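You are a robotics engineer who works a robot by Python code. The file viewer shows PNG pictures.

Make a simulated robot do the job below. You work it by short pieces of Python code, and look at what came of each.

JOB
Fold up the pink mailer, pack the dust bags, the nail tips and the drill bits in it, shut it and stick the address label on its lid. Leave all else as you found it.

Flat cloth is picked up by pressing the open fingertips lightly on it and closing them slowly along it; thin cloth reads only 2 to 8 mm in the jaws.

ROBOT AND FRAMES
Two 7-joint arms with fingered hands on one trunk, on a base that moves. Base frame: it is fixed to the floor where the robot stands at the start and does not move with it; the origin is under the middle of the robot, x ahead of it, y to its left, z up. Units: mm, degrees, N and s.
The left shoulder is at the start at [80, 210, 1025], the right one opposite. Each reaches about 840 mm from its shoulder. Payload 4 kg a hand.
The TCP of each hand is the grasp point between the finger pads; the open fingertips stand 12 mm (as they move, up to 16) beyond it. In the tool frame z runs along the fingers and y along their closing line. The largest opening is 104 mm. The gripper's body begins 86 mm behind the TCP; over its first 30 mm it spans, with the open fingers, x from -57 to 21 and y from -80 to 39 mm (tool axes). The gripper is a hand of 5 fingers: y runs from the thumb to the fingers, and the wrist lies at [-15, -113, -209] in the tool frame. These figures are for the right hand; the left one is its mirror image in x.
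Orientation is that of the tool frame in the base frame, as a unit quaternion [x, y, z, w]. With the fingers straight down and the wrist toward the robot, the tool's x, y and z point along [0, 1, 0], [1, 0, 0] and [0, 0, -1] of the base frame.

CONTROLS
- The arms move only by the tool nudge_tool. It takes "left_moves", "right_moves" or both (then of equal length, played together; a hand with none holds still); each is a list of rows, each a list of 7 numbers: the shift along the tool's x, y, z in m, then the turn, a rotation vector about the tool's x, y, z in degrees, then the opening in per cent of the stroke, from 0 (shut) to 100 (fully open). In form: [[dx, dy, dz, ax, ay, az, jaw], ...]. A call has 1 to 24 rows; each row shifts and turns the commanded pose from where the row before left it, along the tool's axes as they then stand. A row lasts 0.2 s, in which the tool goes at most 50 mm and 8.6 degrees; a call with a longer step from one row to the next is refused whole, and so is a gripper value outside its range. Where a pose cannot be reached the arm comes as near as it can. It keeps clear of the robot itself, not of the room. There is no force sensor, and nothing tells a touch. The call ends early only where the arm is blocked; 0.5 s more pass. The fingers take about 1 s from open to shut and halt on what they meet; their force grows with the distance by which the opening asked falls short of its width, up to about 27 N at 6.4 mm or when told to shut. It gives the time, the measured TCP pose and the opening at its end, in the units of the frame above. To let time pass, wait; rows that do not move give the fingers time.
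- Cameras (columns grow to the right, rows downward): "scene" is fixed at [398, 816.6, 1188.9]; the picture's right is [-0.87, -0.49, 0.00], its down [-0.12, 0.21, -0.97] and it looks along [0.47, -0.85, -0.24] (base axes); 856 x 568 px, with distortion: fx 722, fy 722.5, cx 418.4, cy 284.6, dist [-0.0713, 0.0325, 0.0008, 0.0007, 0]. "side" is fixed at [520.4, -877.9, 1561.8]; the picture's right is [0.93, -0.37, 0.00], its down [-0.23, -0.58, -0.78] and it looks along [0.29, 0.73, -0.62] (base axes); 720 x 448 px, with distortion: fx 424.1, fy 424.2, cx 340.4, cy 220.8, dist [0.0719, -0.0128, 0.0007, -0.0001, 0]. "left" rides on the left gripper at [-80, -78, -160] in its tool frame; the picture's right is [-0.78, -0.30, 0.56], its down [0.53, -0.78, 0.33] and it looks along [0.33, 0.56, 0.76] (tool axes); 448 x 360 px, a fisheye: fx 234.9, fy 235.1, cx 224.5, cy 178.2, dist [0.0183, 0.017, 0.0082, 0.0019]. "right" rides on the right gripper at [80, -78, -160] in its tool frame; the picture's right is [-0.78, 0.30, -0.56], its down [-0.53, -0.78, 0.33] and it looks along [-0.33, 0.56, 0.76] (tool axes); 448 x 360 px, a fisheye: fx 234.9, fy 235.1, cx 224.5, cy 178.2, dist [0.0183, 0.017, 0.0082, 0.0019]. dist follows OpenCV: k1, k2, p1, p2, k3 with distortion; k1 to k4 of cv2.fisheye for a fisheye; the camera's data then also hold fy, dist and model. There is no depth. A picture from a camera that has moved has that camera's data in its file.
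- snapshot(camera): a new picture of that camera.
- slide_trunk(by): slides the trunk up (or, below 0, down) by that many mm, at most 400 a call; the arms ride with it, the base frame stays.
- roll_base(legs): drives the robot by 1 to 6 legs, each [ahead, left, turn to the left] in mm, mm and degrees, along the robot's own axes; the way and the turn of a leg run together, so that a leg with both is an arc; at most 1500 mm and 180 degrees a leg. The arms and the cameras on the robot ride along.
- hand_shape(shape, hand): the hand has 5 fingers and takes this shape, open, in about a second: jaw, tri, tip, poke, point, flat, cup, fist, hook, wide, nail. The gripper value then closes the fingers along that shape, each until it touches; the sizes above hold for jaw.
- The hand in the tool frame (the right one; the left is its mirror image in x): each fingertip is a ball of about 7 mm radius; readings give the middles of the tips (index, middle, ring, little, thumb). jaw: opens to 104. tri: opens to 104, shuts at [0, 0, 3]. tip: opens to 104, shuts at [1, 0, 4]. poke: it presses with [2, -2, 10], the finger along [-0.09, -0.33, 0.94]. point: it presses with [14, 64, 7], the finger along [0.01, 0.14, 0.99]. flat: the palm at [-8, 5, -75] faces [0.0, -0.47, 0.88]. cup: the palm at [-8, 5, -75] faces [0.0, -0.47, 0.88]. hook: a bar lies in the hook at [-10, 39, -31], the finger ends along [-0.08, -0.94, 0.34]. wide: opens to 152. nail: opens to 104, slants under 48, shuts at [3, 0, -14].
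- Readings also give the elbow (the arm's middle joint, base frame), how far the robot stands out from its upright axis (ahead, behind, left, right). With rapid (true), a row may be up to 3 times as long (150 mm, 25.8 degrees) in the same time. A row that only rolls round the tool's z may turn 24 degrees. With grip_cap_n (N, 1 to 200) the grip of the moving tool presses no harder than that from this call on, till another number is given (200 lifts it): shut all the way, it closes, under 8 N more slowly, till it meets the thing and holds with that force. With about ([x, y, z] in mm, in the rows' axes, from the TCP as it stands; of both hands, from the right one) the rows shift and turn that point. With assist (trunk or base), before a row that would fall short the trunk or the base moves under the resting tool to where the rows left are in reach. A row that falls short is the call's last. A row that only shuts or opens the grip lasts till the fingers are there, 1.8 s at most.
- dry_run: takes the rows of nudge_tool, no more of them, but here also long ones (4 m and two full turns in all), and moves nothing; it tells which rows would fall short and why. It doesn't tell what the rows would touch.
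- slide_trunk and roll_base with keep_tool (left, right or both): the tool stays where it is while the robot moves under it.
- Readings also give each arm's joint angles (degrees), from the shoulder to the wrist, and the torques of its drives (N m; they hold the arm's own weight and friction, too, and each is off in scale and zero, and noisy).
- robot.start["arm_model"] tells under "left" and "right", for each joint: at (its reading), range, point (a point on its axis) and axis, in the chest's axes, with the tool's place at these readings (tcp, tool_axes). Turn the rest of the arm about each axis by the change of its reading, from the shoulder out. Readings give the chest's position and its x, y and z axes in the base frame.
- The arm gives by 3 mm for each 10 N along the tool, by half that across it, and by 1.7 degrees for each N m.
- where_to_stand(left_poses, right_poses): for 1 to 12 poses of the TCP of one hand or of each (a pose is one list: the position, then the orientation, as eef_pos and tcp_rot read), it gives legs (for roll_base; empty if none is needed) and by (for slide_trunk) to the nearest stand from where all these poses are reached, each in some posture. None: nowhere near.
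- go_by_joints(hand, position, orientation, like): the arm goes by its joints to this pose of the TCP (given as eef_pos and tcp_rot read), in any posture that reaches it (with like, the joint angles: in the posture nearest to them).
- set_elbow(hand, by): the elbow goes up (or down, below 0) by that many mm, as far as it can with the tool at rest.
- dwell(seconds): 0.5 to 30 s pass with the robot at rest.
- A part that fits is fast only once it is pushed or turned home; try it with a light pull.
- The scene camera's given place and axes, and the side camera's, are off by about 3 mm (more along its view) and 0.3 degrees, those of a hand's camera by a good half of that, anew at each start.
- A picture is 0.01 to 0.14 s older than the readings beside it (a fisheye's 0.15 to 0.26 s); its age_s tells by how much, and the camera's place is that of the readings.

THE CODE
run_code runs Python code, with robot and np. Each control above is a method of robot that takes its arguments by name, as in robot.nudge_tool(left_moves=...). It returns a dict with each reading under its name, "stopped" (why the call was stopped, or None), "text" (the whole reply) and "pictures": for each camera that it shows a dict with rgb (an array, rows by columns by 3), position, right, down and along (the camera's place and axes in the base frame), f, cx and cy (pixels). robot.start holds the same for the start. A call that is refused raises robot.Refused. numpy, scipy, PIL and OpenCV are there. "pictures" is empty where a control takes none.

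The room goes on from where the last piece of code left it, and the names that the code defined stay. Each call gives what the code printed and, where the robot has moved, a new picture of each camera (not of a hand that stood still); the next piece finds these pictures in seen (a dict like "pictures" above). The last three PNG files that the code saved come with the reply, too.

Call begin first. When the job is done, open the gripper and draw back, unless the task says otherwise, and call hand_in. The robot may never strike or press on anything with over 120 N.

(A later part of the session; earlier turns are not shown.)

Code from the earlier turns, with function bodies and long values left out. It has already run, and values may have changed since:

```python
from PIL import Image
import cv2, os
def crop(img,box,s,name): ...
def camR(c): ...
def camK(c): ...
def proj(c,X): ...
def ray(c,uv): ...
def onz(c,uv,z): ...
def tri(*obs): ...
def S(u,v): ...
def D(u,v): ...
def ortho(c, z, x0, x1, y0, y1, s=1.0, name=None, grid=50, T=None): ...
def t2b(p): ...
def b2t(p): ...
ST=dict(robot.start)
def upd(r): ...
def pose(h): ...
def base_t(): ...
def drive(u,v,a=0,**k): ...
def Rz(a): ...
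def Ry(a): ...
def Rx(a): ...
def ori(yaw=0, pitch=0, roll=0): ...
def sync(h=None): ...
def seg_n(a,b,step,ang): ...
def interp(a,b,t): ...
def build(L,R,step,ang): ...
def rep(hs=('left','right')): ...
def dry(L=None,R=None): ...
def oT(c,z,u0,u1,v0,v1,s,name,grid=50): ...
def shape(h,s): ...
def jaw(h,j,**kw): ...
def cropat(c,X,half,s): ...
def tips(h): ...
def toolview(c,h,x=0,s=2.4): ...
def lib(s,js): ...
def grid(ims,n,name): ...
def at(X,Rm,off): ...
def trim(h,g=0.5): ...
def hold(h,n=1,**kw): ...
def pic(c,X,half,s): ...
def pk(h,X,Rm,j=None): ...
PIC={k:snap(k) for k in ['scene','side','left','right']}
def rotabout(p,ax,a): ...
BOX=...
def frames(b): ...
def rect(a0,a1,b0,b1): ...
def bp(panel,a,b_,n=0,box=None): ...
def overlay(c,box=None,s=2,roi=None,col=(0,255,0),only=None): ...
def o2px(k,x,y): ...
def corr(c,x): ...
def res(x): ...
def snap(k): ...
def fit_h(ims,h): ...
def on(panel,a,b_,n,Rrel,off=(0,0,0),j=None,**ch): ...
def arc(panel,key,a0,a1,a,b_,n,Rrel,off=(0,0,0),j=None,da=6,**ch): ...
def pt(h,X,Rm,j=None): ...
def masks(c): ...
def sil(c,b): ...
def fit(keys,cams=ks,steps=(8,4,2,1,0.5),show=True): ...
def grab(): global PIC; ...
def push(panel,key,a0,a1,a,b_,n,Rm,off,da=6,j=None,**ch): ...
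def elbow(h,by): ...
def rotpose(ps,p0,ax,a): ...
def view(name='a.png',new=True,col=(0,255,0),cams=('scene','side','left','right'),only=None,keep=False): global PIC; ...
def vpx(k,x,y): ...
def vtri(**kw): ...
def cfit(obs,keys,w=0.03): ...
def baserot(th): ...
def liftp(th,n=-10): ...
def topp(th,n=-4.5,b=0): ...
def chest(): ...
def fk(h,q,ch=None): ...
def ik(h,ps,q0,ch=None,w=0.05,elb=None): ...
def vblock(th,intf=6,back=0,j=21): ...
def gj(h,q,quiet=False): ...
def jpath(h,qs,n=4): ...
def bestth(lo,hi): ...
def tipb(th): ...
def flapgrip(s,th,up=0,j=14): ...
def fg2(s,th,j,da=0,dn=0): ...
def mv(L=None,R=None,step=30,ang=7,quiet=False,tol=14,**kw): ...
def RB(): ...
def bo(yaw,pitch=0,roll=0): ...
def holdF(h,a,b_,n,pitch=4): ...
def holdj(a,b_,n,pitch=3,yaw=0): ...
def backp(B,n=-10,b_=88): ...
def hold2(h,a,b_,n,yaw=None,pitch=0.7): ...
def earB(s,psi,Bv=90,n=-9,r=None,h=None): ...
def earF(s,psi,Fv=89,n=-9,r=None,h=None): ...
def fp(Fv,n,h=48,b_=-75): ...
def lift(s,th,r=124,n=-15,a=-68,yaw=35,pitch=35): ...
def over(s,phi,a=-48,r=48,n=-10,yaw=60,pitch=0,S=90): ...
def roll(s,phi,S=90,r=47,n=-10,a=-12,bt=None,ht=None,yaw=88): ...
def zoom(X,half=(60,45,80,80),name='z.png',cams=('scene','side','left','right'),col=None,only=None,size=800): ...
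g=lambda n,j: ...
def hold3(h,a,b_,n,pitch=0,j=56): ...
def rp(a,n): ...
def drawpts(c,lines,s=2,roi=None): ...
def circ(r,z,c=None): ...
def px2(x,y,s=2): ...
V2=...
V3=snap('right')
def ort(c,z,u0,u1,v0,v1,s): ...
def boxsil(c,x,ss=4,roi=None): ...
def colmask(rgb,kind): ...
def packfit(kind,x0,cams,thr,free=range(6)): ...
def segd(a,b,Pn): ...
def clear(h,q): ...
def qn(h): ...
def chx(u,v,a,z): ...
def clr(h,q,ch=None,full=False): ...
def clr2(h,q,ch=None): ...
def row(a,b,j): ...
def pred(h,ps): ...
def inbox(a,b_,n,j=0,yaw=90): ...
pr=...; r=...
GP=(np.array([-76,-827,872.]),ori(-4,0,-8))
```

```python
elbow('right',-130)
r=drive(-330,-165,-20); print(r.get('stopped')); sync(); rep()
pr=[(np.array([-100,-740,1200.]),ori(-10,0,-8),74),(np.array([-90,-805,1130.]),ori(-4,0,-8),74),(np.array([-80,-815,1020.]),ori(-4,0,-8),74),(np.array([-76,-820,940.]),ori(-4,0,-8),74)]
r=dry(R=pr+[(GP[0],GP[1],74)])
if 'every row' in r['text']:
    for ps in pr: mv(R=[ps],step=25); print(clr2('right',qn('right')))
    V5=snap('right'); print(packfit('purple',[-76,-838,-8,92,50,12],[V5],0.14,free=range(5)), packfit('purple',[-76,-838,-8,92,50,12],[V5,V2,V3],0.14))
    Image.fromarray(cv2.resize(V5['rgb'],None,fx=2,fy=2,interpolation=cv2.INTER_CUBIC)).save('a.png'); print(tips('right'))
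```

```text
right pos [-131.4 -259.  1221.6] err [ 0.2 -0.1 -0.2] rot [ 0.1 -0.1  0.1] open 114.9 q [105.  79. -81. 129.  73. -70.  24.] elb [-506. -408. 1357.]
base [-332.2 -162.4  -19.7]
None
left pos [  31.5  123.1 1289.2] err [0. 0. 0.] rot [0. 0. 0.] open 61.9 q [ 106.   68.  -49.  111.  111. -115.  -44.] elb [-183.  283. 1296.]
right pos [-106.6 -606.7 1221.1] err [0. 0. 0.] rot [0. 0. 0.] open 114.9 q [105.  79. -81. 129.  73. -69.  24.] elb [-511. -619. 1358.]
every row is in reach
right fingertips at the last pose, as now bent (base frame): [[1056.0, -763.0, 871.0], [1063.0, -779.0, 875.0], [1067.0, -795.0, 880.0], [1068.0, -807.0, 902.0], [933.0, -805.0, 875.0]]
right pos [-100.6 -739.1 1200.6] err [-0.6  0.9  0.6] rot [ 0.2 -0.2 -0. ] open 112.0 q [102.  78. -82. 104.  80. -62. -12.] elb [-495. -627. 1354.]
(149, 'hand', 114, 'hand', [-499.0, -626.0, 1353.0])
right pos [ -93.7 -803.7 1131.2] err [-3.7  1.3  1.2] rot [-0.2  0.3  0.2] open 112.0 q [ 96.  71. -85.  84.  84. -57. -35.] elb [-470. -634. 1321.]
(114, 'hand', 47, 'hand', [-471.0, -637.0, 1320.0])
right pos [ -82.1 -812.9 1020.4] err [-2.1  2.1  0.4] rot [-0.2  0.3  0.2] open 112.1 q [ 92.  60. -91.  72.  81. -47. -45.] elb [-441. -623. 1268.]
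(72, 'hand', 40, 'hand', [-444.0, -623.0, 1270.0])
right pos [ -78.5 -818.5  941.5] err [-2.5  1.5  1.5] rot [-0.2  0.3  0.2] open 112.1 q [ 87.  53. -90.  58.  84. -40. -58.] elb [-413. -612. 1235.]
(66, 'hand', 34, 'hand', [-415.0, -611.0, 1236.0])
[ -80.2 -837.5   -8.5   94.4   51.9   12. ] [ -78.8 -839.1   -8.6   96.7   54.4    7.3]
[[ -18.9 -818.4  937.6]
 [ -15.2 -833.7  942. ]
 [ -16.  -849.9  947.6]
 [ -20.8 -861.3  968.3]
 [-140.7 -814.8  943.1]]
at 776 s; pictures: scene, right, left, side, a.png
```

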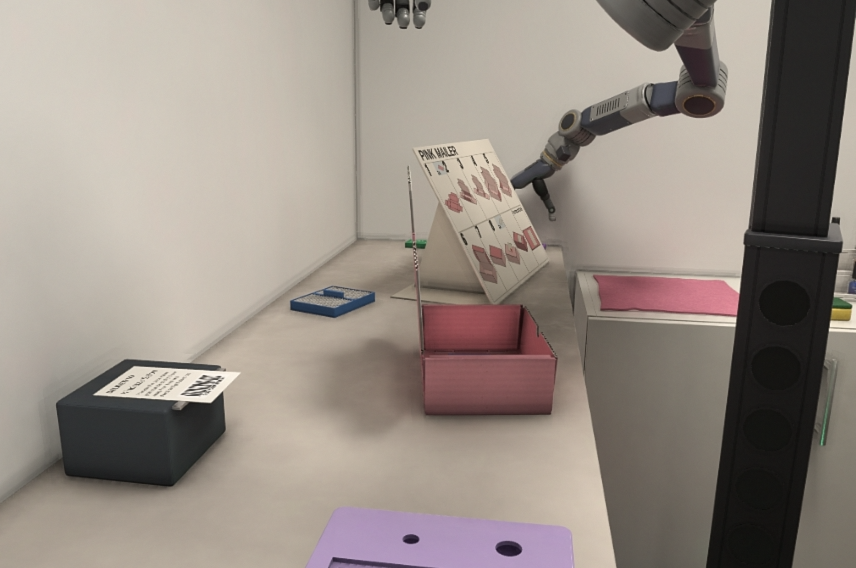

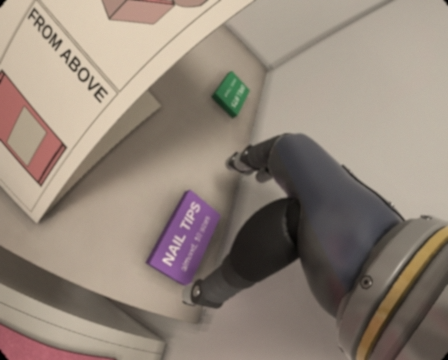

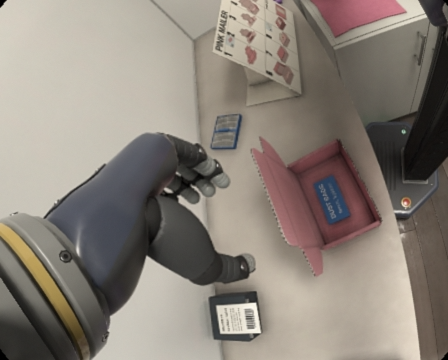

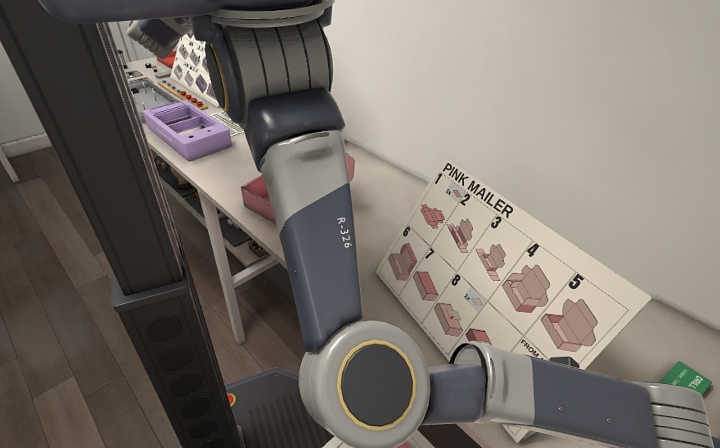

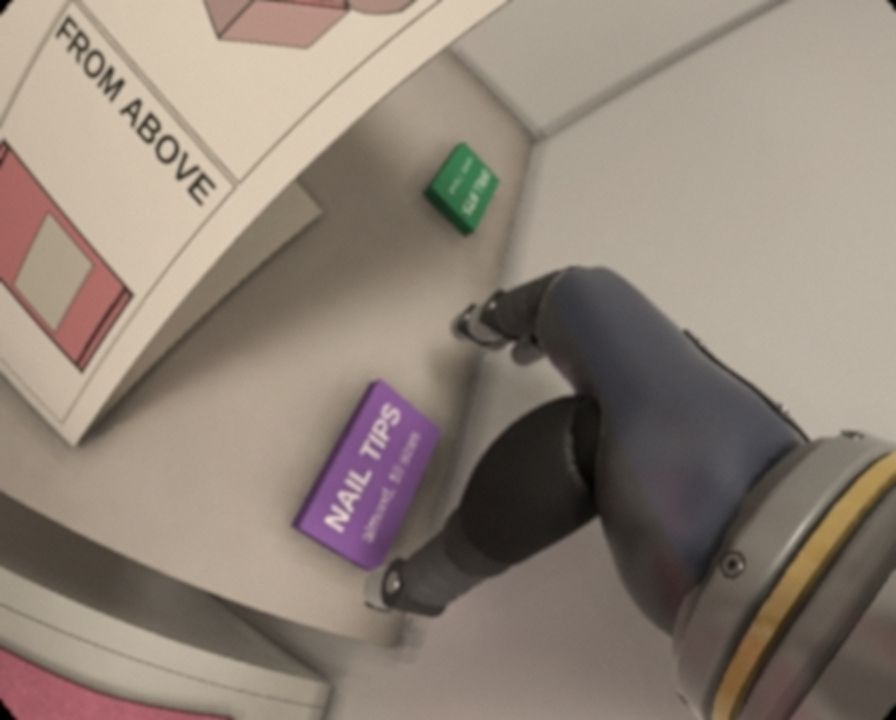

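```python
sync('right'); Rm=ori(-6,0,-4)
mv(R=[(np.array([-80,-827,900.]),Rm,74)],step=15); print(tips('right')[[0,1,3,4]])
mv(R=[(np.array([-80,-828,871.5]),Rm,74)],step=6); print(tips('right')[[0,1,3,4]])
mv(R=[(None,None,70),(None,None,66),(None,None,62)],quiet=True,grip_cap_n=10); jaw('right',0); rep(['right']); print(tips('right')[[0,1,2,4]])
mv(R=[(np.array([-80,-826,890.]),Rm,0),(np.array([-82,-818,920.]),Rm,0)],step=8)
print(ST['right_fingertips'])
```

```text
right pos [ -80.7 -825.7  900.2] err [-0.7  1.3  0.2] rot [ 0.3  0.  -0.2] open 112.4 q [ 79.  50. -83.  43.  92. -42. -68.] elb [-379. -610. 1222.]
[[ -21.2 -827.1  897.6]
 [ -18.1 -843.6  900.1]
 [ -25.1 -872.9  924. ]
 [-142.8 -819.4  901.5]]
right pos [ -77.8 -827.7  870.2] err [ 2.2  0.3 -1.3] rot [ 0.2 -0.1 -0.2] open 112.5 q [ 74.  48. -78.  34.  95. -40. -77.] elb [-361. -606. 1215.]
[[ -18.3 -829.1  867.7]
 [ -15.2 -845.6  870.2]
 [ -22.3 -874.9  894.2]
 [-139.9 -821.5  871.4]]
right pos [ -78.8 -827.6  872. ] err [1.2 0.4 0.5] rot [ 0.2  0.3 -0.2] open 92.3 q [ 74.  48. -78.  34.  95. -40. -76.] elb [-362. -605. 1214.]
[[ -27.1 -827.7  866.8]
 [ -28.5 -844.5  868.2]
 [ -31.3 -861.   874.2]
 [-133.9 -821.3  869.9]]
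right pos [ -82.4 -817.3  918.9] err [-0.4  0.7 -1.1] rot [ 0.2  0.  -0. ] open 91.6 q [ 84.  51. -87.  51.  89. -42. -62.] elb [-405. -612. 1229.]
[[6.9, 49.8, 3.9], [-11.1, 51.9, 4.3], [-27.2, 51.7, 0.2], [-43.3, 49.3, -14.6], [-0.1, -55.6, 3.0]]
at 783 s; pictures: scene, right, side
```

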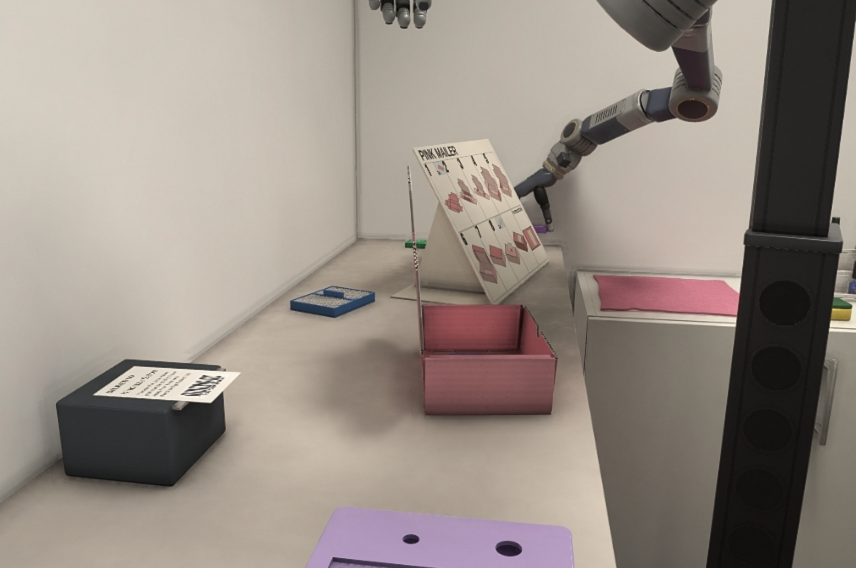

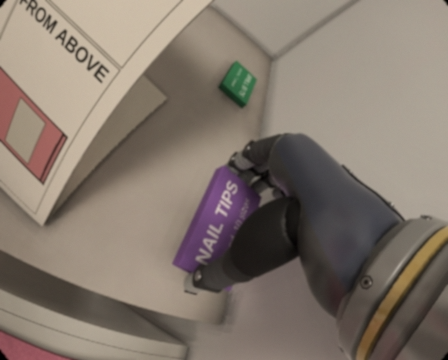

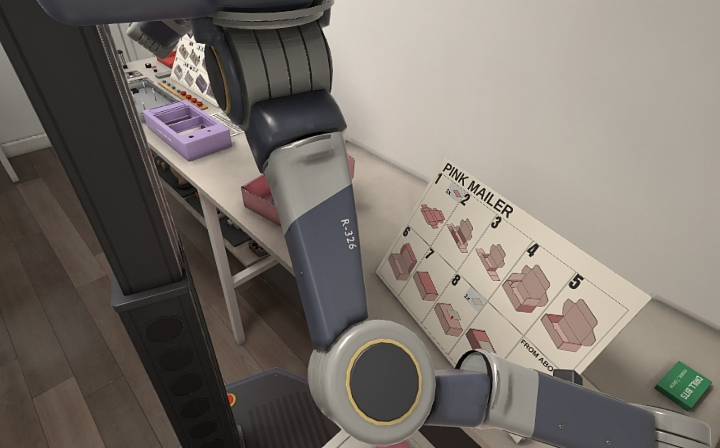

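```python
pr=[(np.array([-84,-815,1020.]),ori(-6,0,-4),0),(np.array([-92,-805,1130.]),ori(-6,0,-4),0),(np.array([-100,-740,1205.]),ori(-10,0,-4),0),(np.array([-70,-620,1220.]),ori(-15,0,-4),0)]
r=dry(R=pr)
if 'every row' in r['text']:
    for ps in pr: mv(R=[ps],step=25,quiet=True); print(clr2('right',qn('right')),ST['right_opening'])
    r=drive(-400,-60,-20); r=drive(-490,80,0); print(r.get('stopped')); sync(); rep()
    def inbox(a,b_,n,j=0,yaw=90,roll=0): return (bp('base',a,b_,n),bo(yaw,0,roll),j)
    pr=[(np.array([-70,-90,1170.]),ori(55,0,-4),0),inbox(-15,0,200,roll=-4),inbox(-3,4,100,roll=-4)]
    r=dry(R=pr+[inbox(-3,4,24,roll=-4)])
    if 'every row' in r['text']:
        mv(R=pr,step=25); grab(); fit(['u','v','yaw'],cams=('scene','left'),steps=(2,1)); view(new=False)
```

```text
every row is in reach
right fingertips at the last pose, as now bent (base frame): [[982.0, -582.0, 1216.0], [985.0, -599.0, 1217.0], [986.0, -615.0, 1222.0], [985.0, -630.0, 1238.0], [877.0, -597.0, 1217.0]]
(79, 'hand', 31, 'wrist', [-439.0, -625.0, 1268.0]) 92.5
(114, 'hand', 40, 'wrist', [-464.0, -637.0, 1318.0]) 92.7
(153, 'hand', 104, 'hand', [-497.0, -630.0, 1356.0]) 92.7
(161, 'hand', 173, 'elbow', [-474.0, -646.0, 1372.0]) 92.7
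base [-405.   -60.2  -19.6]
base [-485.5   82.5   -0.6]
None
left pos [-239.   475.7 1288.6] err [0. 0. 0.] rot [0. 0. 0.] open 61.9 q [ 106.   68.  -49.  111.  111. -115.  -44.] elb [-491.  551. 1294.]
right pos [ -89.1 -261.6 1222. ] err [0. 0. 0.] rot [0. 0. 0.] open 92.6 q [ 96.  82. -83. 123.  70. -67.  22.] elb [-460. -420. 1373.]
every row is in reach
right fingertips at the last pose, as now bent (base frame): [[706.0, 83.0, 882.0], [719.0, 92.0, 882.0], [734.0, 100.0, 887.0], [748.0, 106.0, 904.0], [764.0, -6.0, 883.0]]
right pos [-38.1  41.5 962. ] err [-0.6 -2.9 -1.7] rot [ 0.   0.2 -0.1] open 92.6 q [ 34.  55. -97.  72.  93. -54. -74.] elb [-218. -286. 1245.]
{'u': -34.4, 'v': 44.6, 'yaw': 10.0}
at 798 s; pictures: scene, right, left, side, a.png
```

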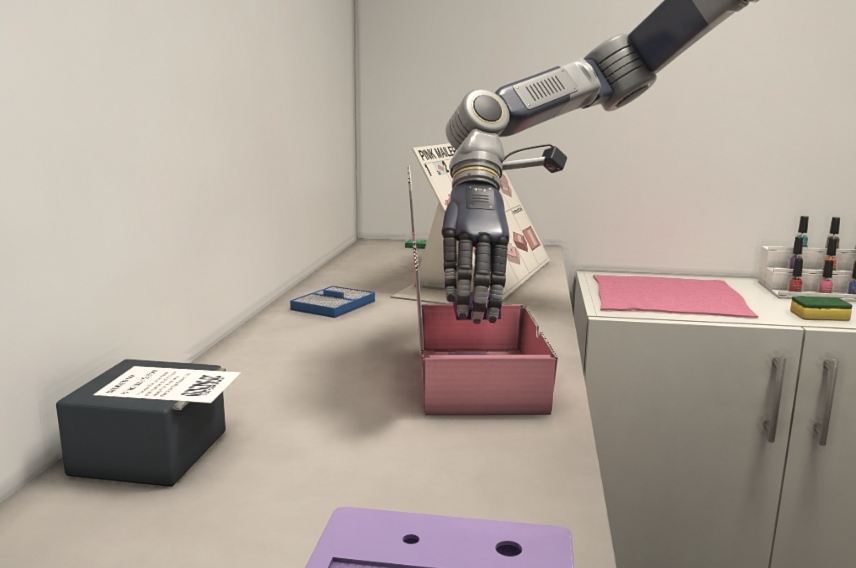

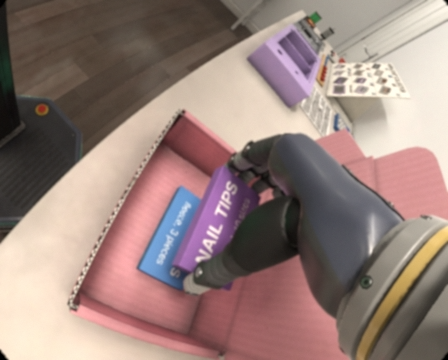

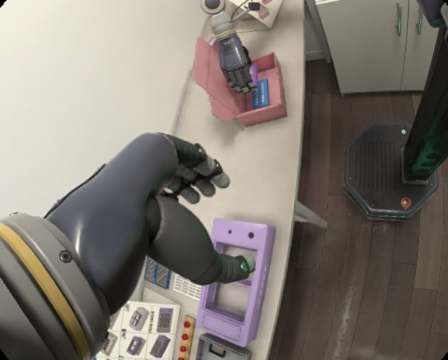

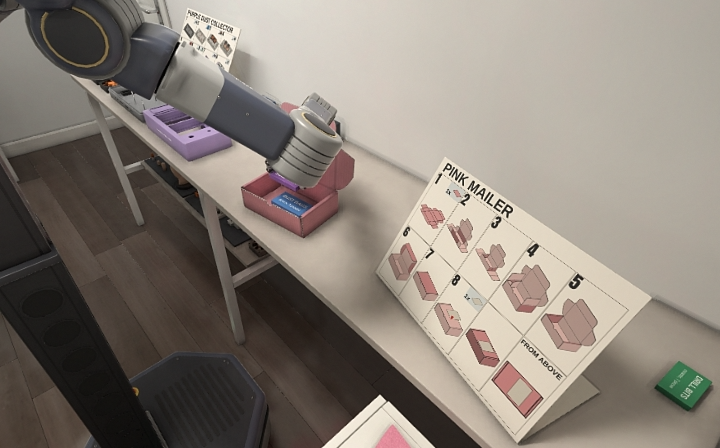

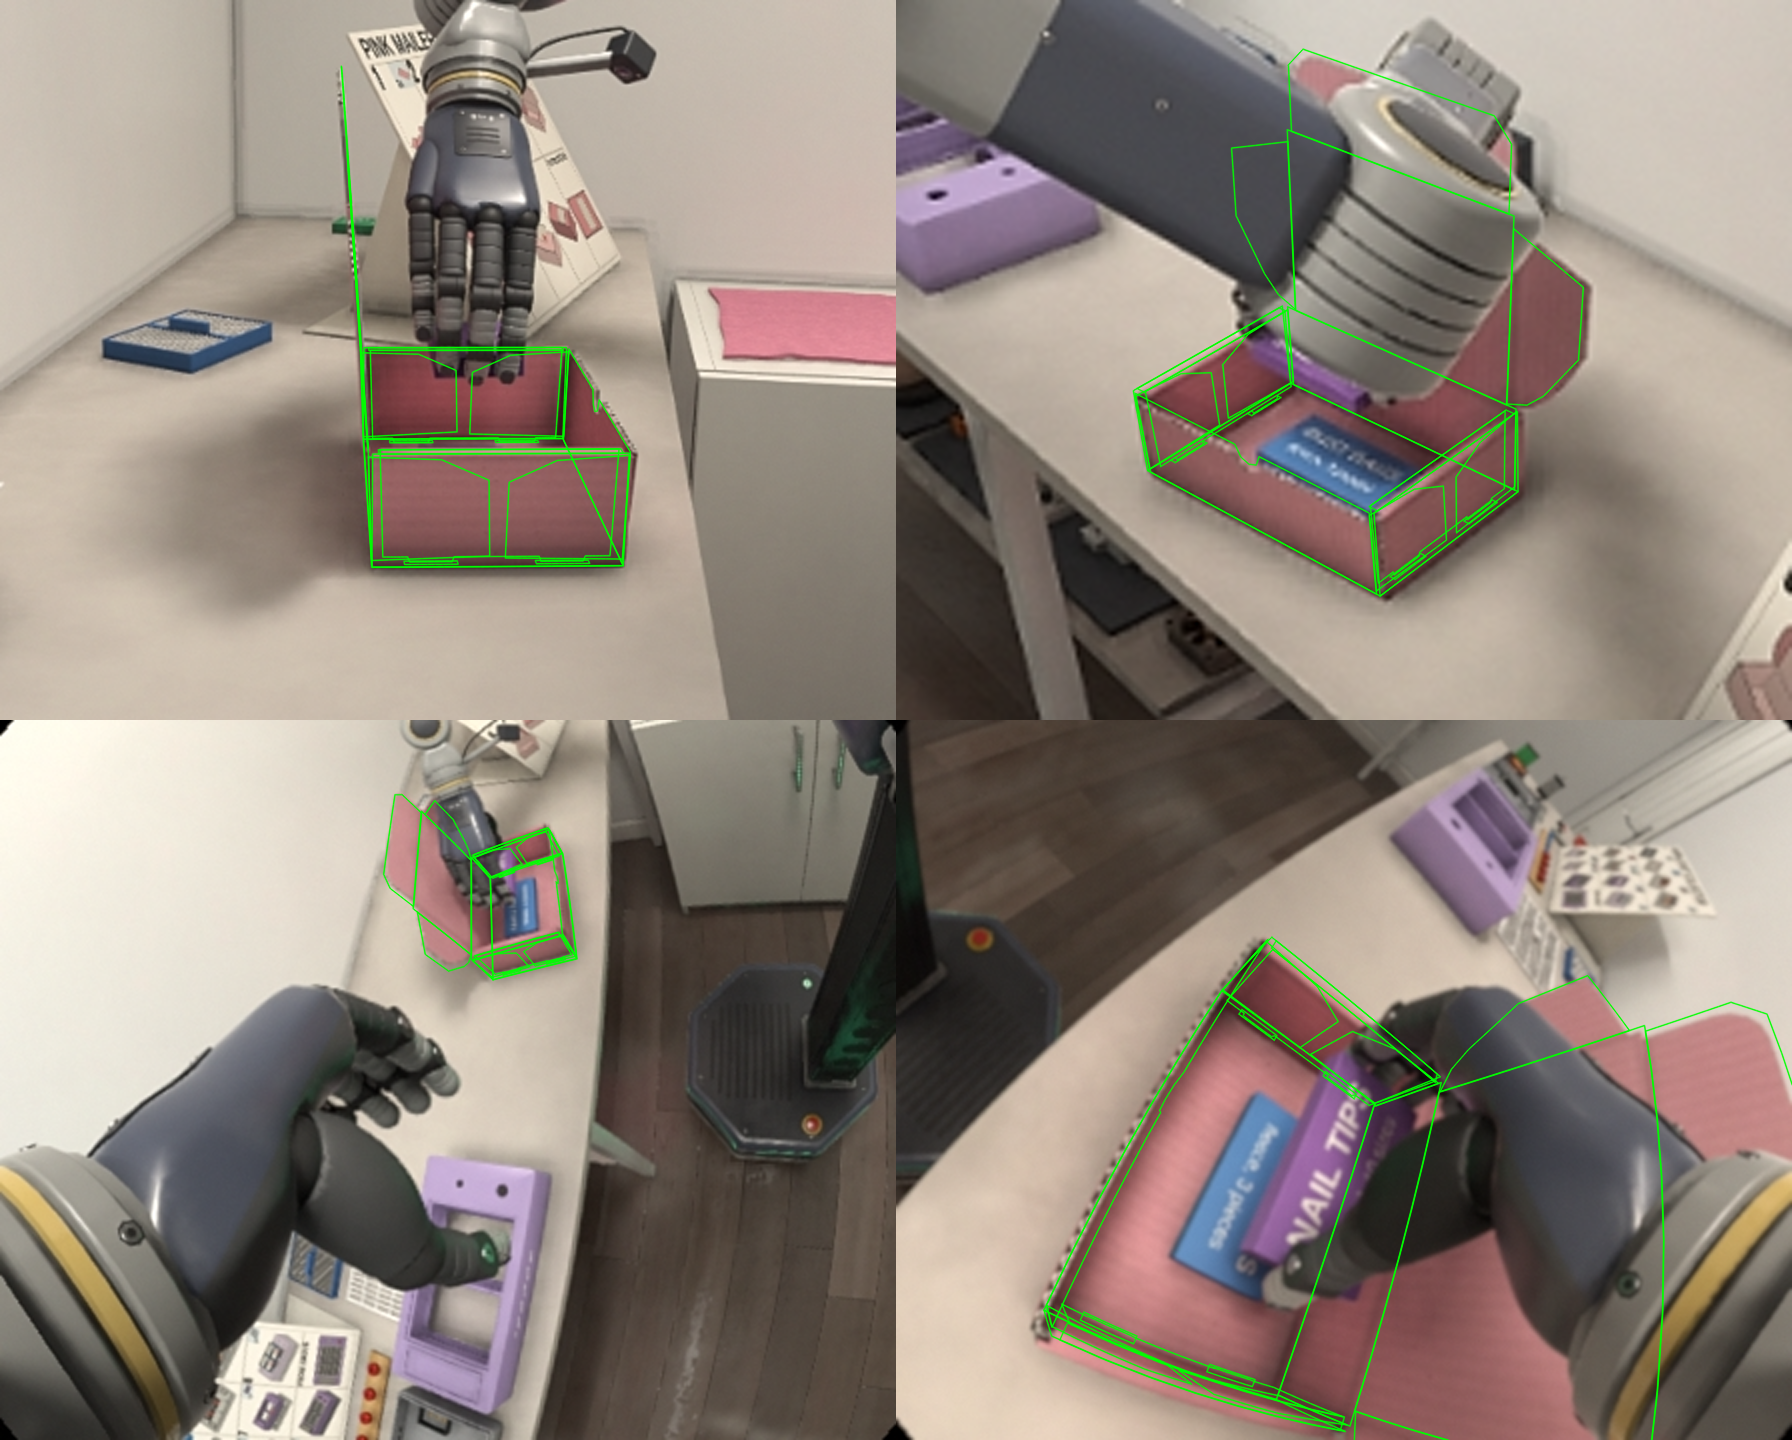

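```python
BOX['v']=41; sync('right')
mv(R=[inbox(-2,4,50,roll=-4)],step=20); mv(R=[inbox(-2,4,24.5,roll=-4)],step=6)
mv(R=[inbox(-2,4,24.5,j,roll=-4) for j in (60,64,70)],quiet=True)
mv(R=[inbox(-2,4,55,70,roll=-4),inbox(-10,0,200,70)],step=20)
view(col=None)
shape('right','jaw')
mv(R=[(np.array([-70,-90,1190.]),ori(55,0),70),(np.array([-100,-230,1215.]),ori(0,0),70)],step=30); sync('right')
```

```text
right pos [-35.7  46.9 913.3] err [ 1.4  2.3 -0.4] rot [ 0.   0.2 -0.1] open 92.6 q [ 31.  50. -97.  63.  94. -51. -81.] elb [-218. -265. 1228.]
right pos [-36.7  45.6 889. ] err [0.4 1.  0.8] rot [ 0.1  0.2 -0. ] open 92.6 q [ 29.  47. -96.  58.  95. -50. -85.] elb [-222. -251. 1213.]
right pos [ -43.4   41.5 1063.6] err [ 0.9  2.3 -0.1] rot [ 0.3 -0.  -0.2] open 96.3 q [ 36.  65. -92.  82.  98. -63. -61.] elb [-197. -305. 1292.]
right jaw 102.9 [[6.2, 54.1, 4.1], [-11.5, 59.5, 3.9], [-27.0, 58.7, 0.4], [-42.5, 58.3, -20.7], [0.4, -60.3, 1.4]]
right pos [ -99.5 -229.6 1214.4] err [ 0.5  0.4 -0.6] rot [ 0.3 -0.1 -0.1] open 74.2 q [ 95.  85. -85. 128.  68. -66.  36.] elb [-451. -423. 1386.]
at 811 s; pictures: scene, right, side, a.png
```

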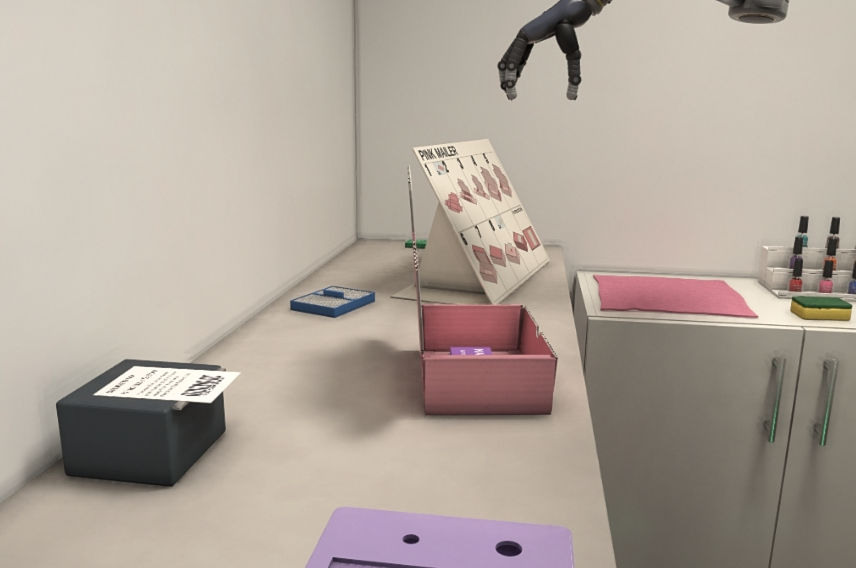

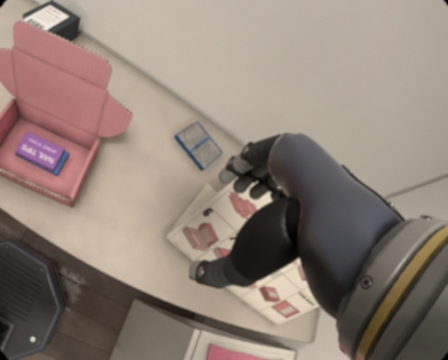

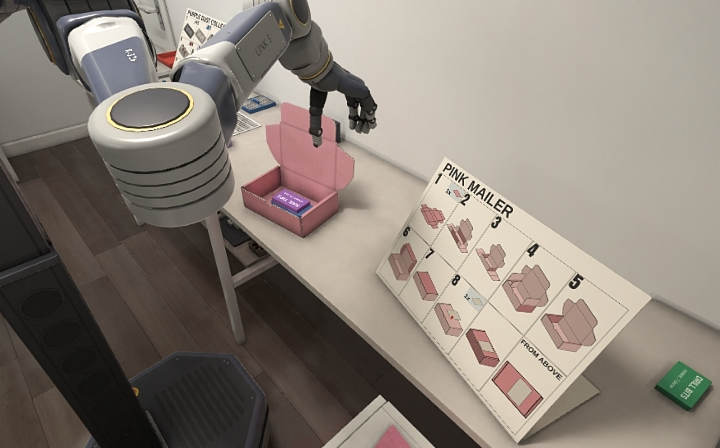

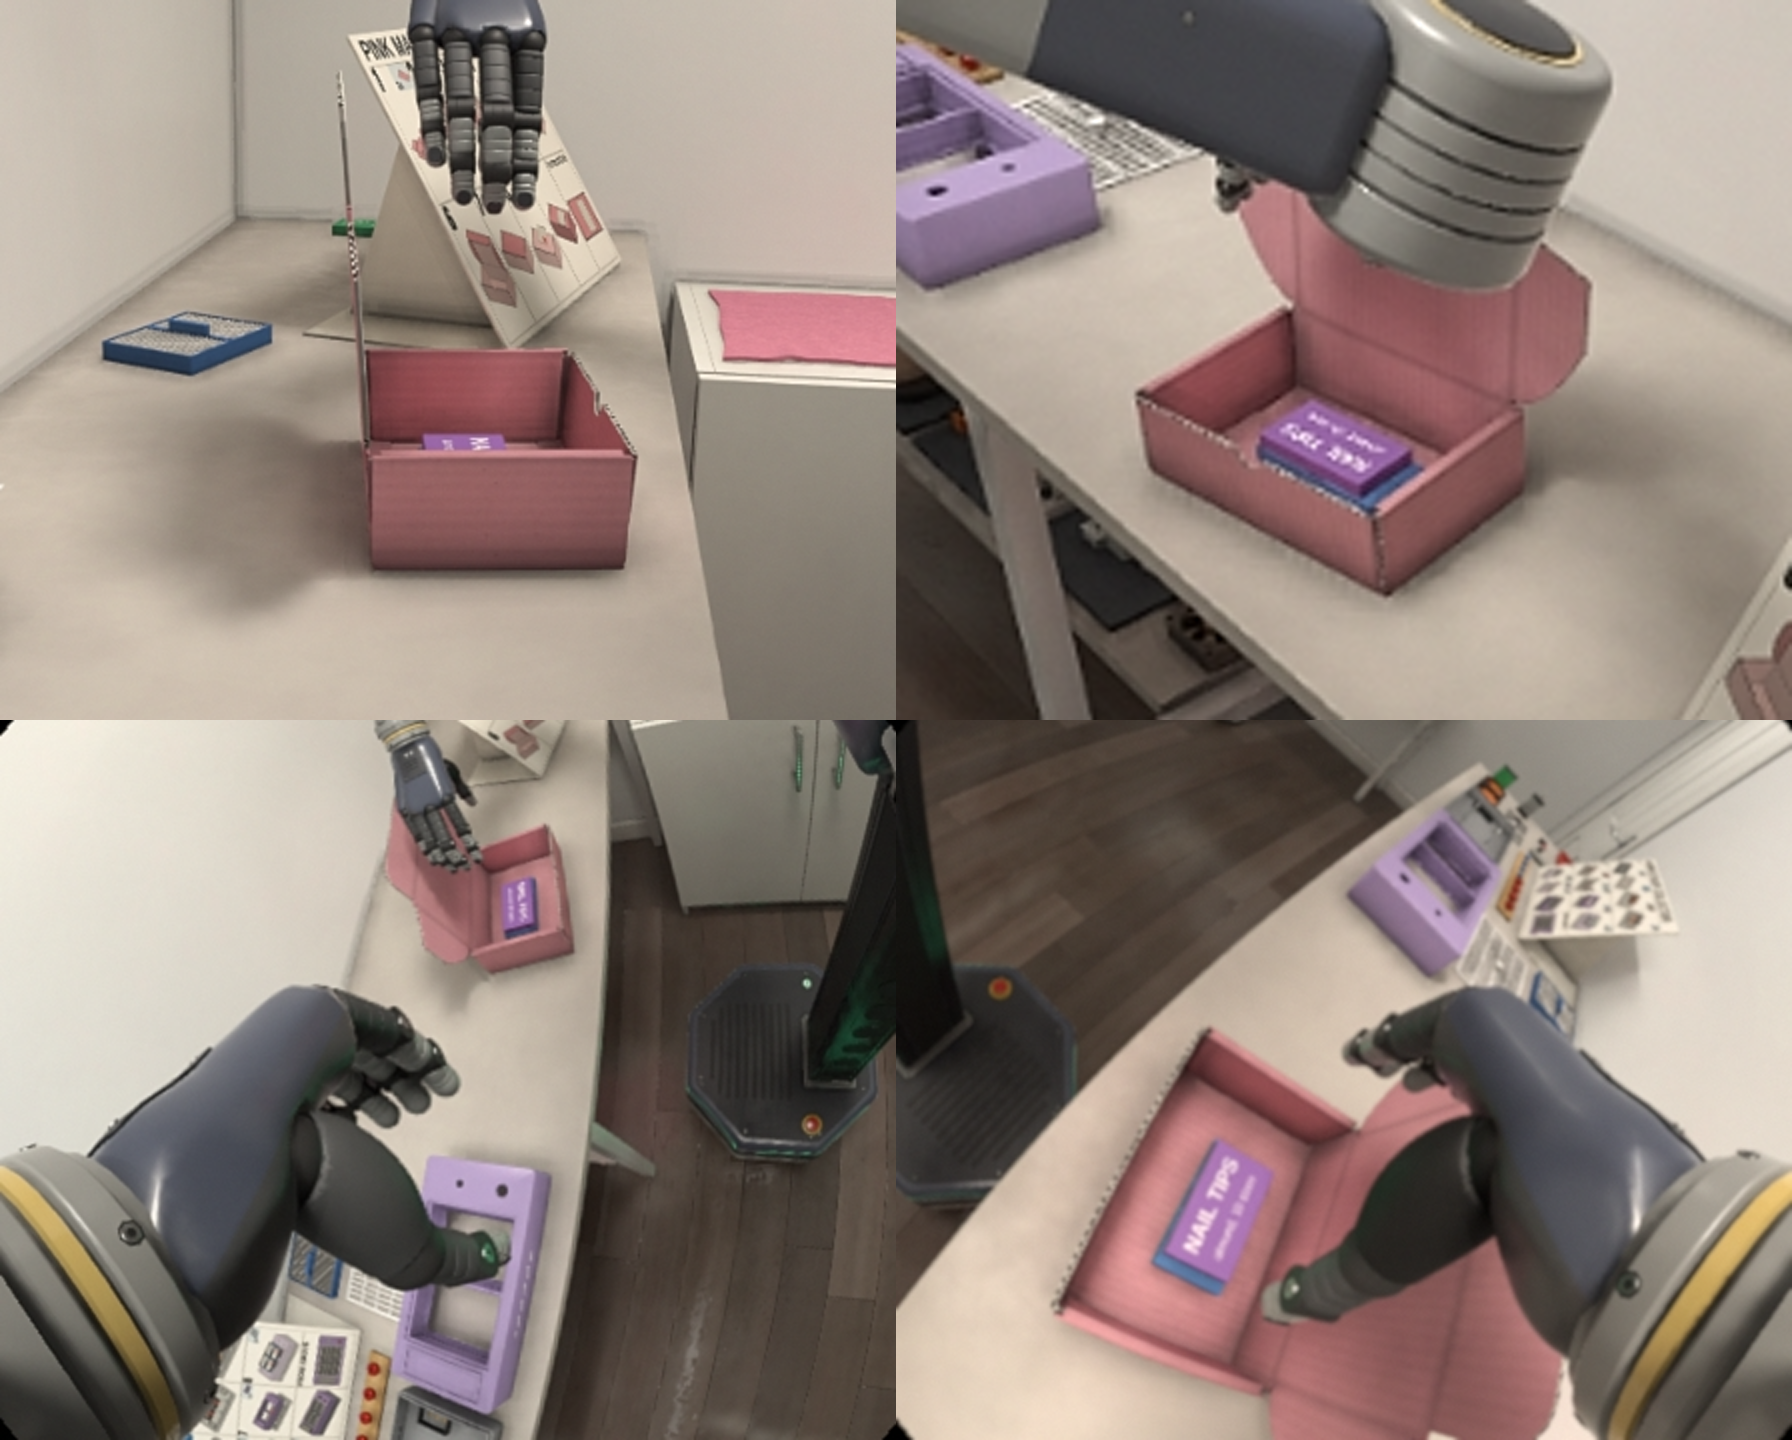

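```python
rep()
print(BOX)
```

```text
left pos [-239.1  474.2 1289.6] err [-0.1 -1.5  1. ] rot [0.1 0.1 0. ] open 61.9 q [ 106.   69.  -48.  110.  111. -115.  -44.] elb [-492.  551. 1294.]
right pos [ -99.5 -229.6 1214.4] err [0. 0. 0.] rot [0. 0. 0.] open 74.2 q [ 95.  85. -85. 128.  68. -66.  36.] elb [-451. -423. 1386.]
{'u': -34.40000000000002, 'v': 41, 'yaw': 10.0, 'z': 863.7, 'pitch': 0, 'roll': 0, 'F': 89, 'B': 88, 'LID': -2, 'TU': 0, 'FL': 90, 'FR': 88, 'BL': 90, 'BR': 87, 'LL': 0, 'LR': 0, 'SL': 90, 'SR': 90, 'PL': 90, 'PR': 90, 'IL': 90, 'IR': 90}
at 811 s; pictures: none, as the robot has not moved
```

```python
grab()
from PIL import Image
grid([cv2.resize(PIC['scene']['rgb'],(1284,852))],1,'s1.png')
grid([cv2.resize(PIC['side']['rgb'],(1440,896))],1,'s2.png')
view('a.png',new=False)
```

```text
at 811 s; pictures: s1.png, s2.png, a.png
```

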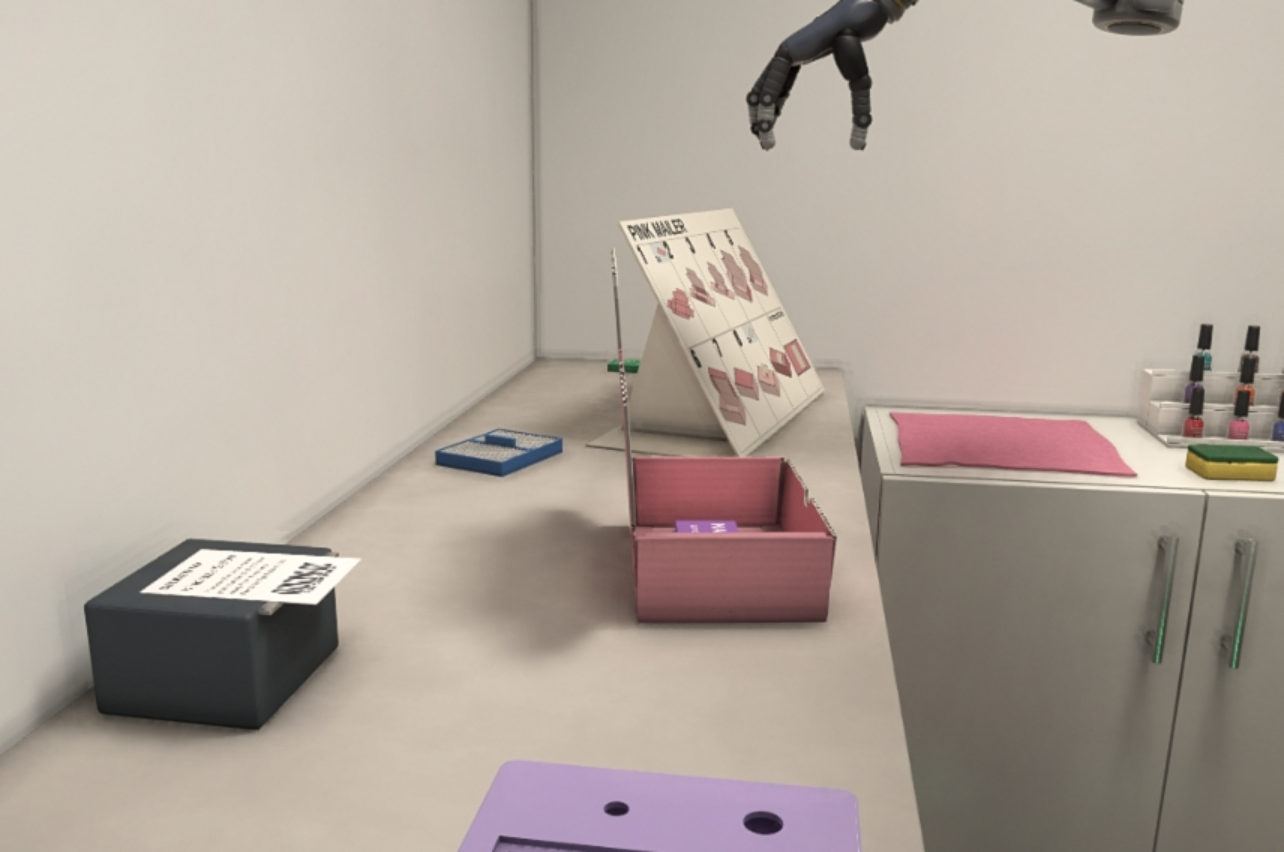

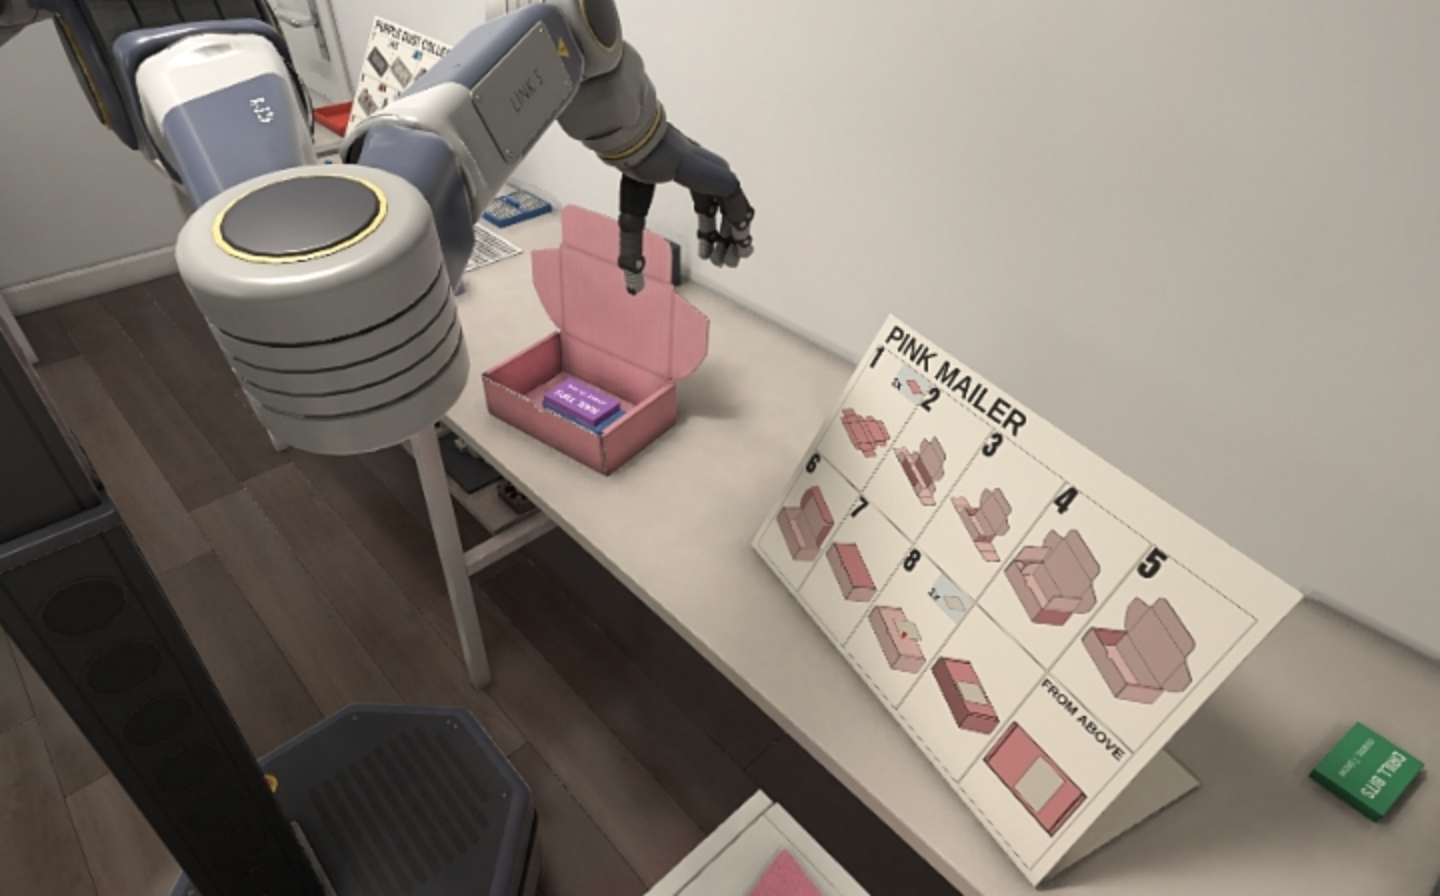

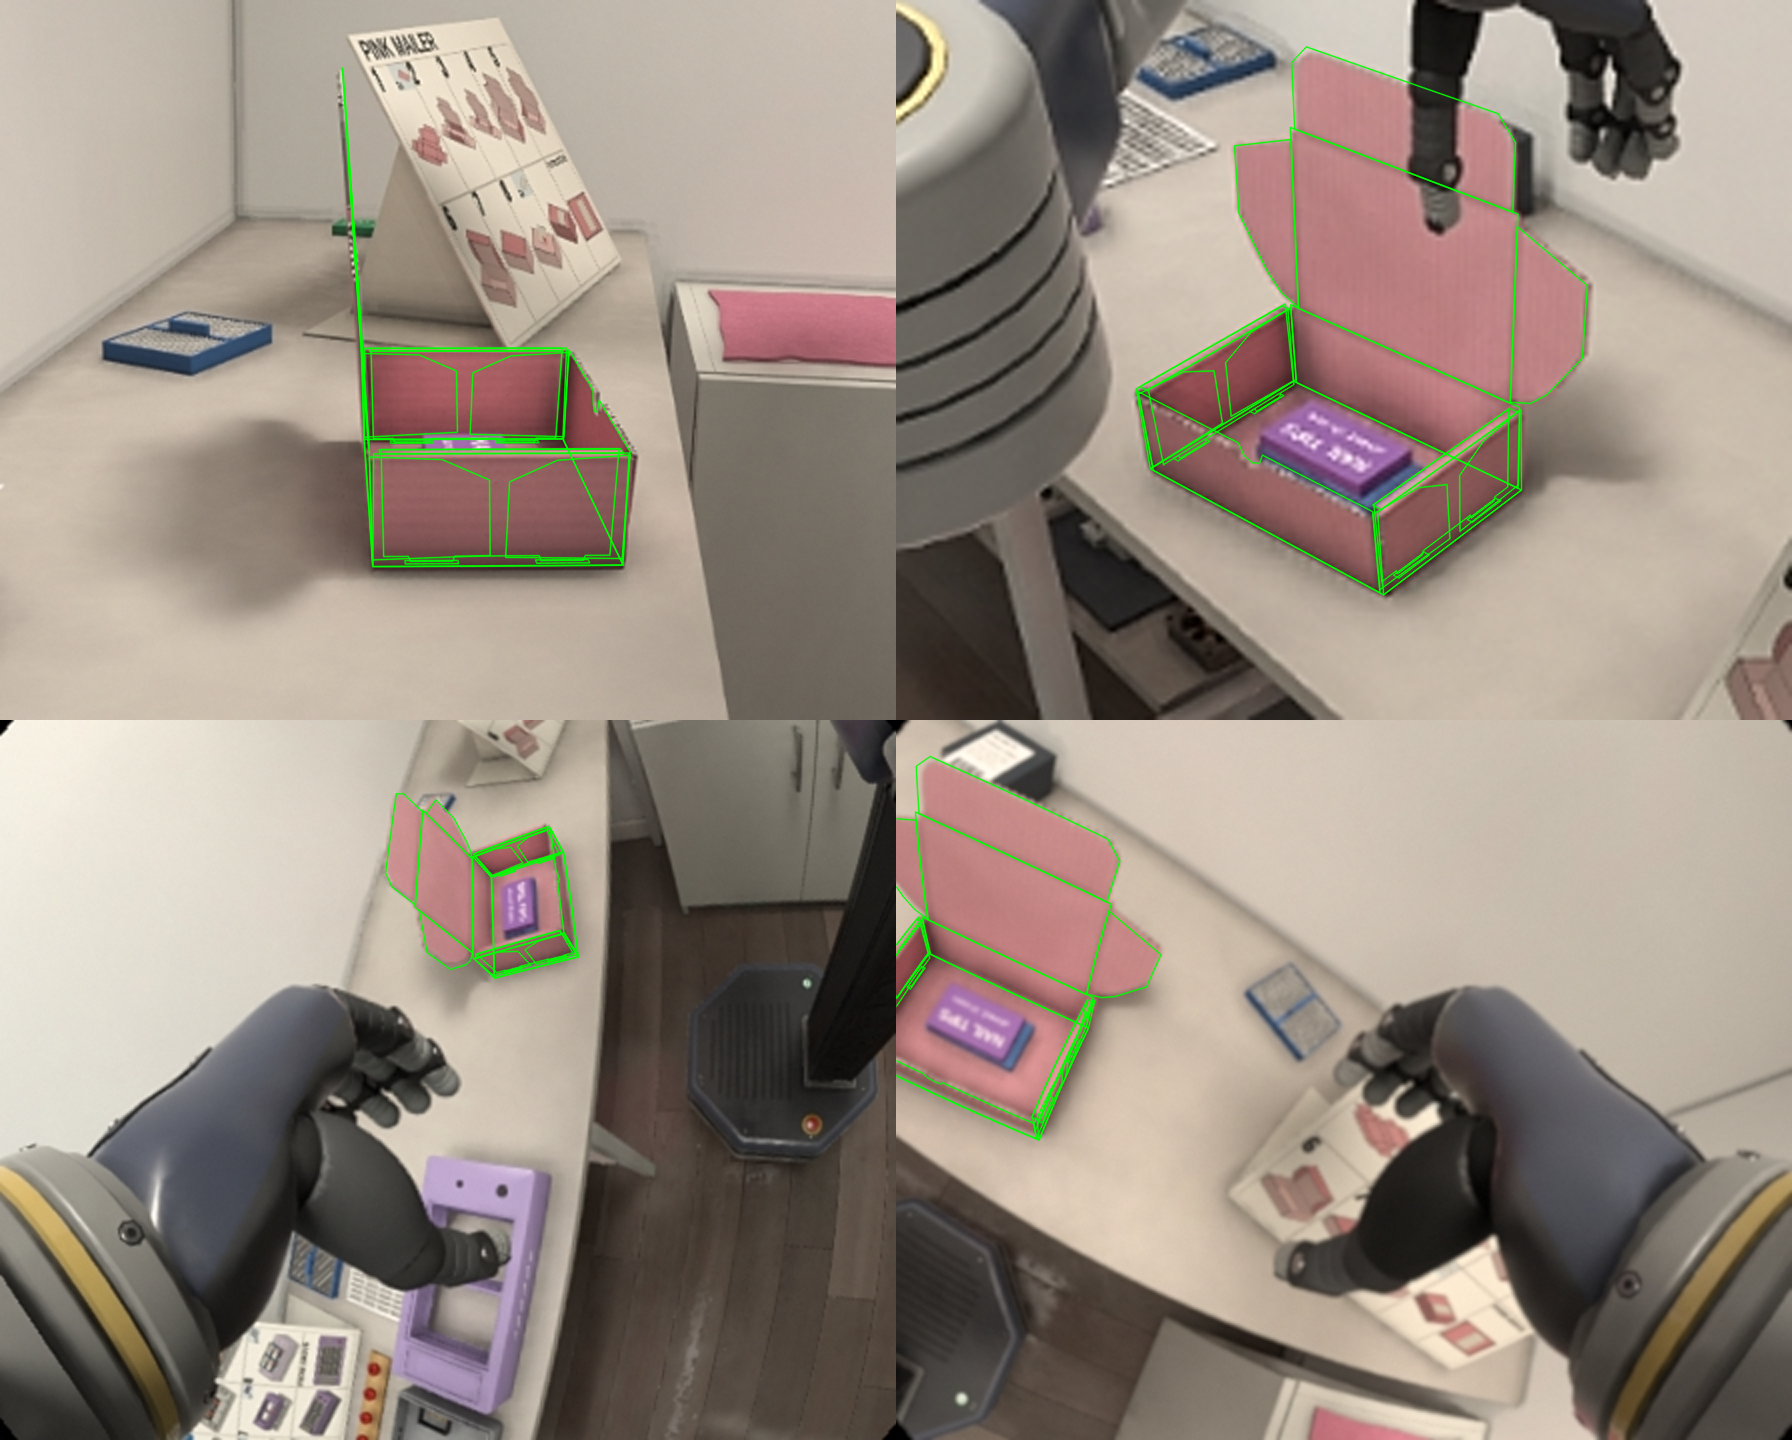

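```python
drive(-485,-170,0); sync()
drive(-190,-170,0); sync(); rep()
print(clr2('right',qn('right')))
grab()
grid([cv2.resize(PIC['side']['rgb'],(1440,896)),],1,'s2.png')
grid([cv2.resize(PIC['right']['rgb'],(896,720)),cv2.resize(PIC['left']['rgb'],(896,720))],2,'s1.png')
```

```text
base [-487.1 -172.4    0.1]
base [-189.5 -168.7   -0.1]
left pos [  54.3  224.1 1290.3] err [0. 0. 0.] rot [0. 0. 0.] open 61.9 q [ 106.   69.  -48.  110.  112. -115.  -44.] elb [-198.  299. 1292.]
right pos [ 199.1 -478.6 1216.9] err [0. 0. 0.] rot [0. 0. 0.] open 74.2 q [ 95.  85. -85. 128.  68. -66.  36.] elb [-151. -676. 1385.]
(92, 'thumb', 106, 'hand', [-155.0, -674.0, 1385.0])
at 816 s; pictures: scene, right, left, side, s2.png, s1.png
```

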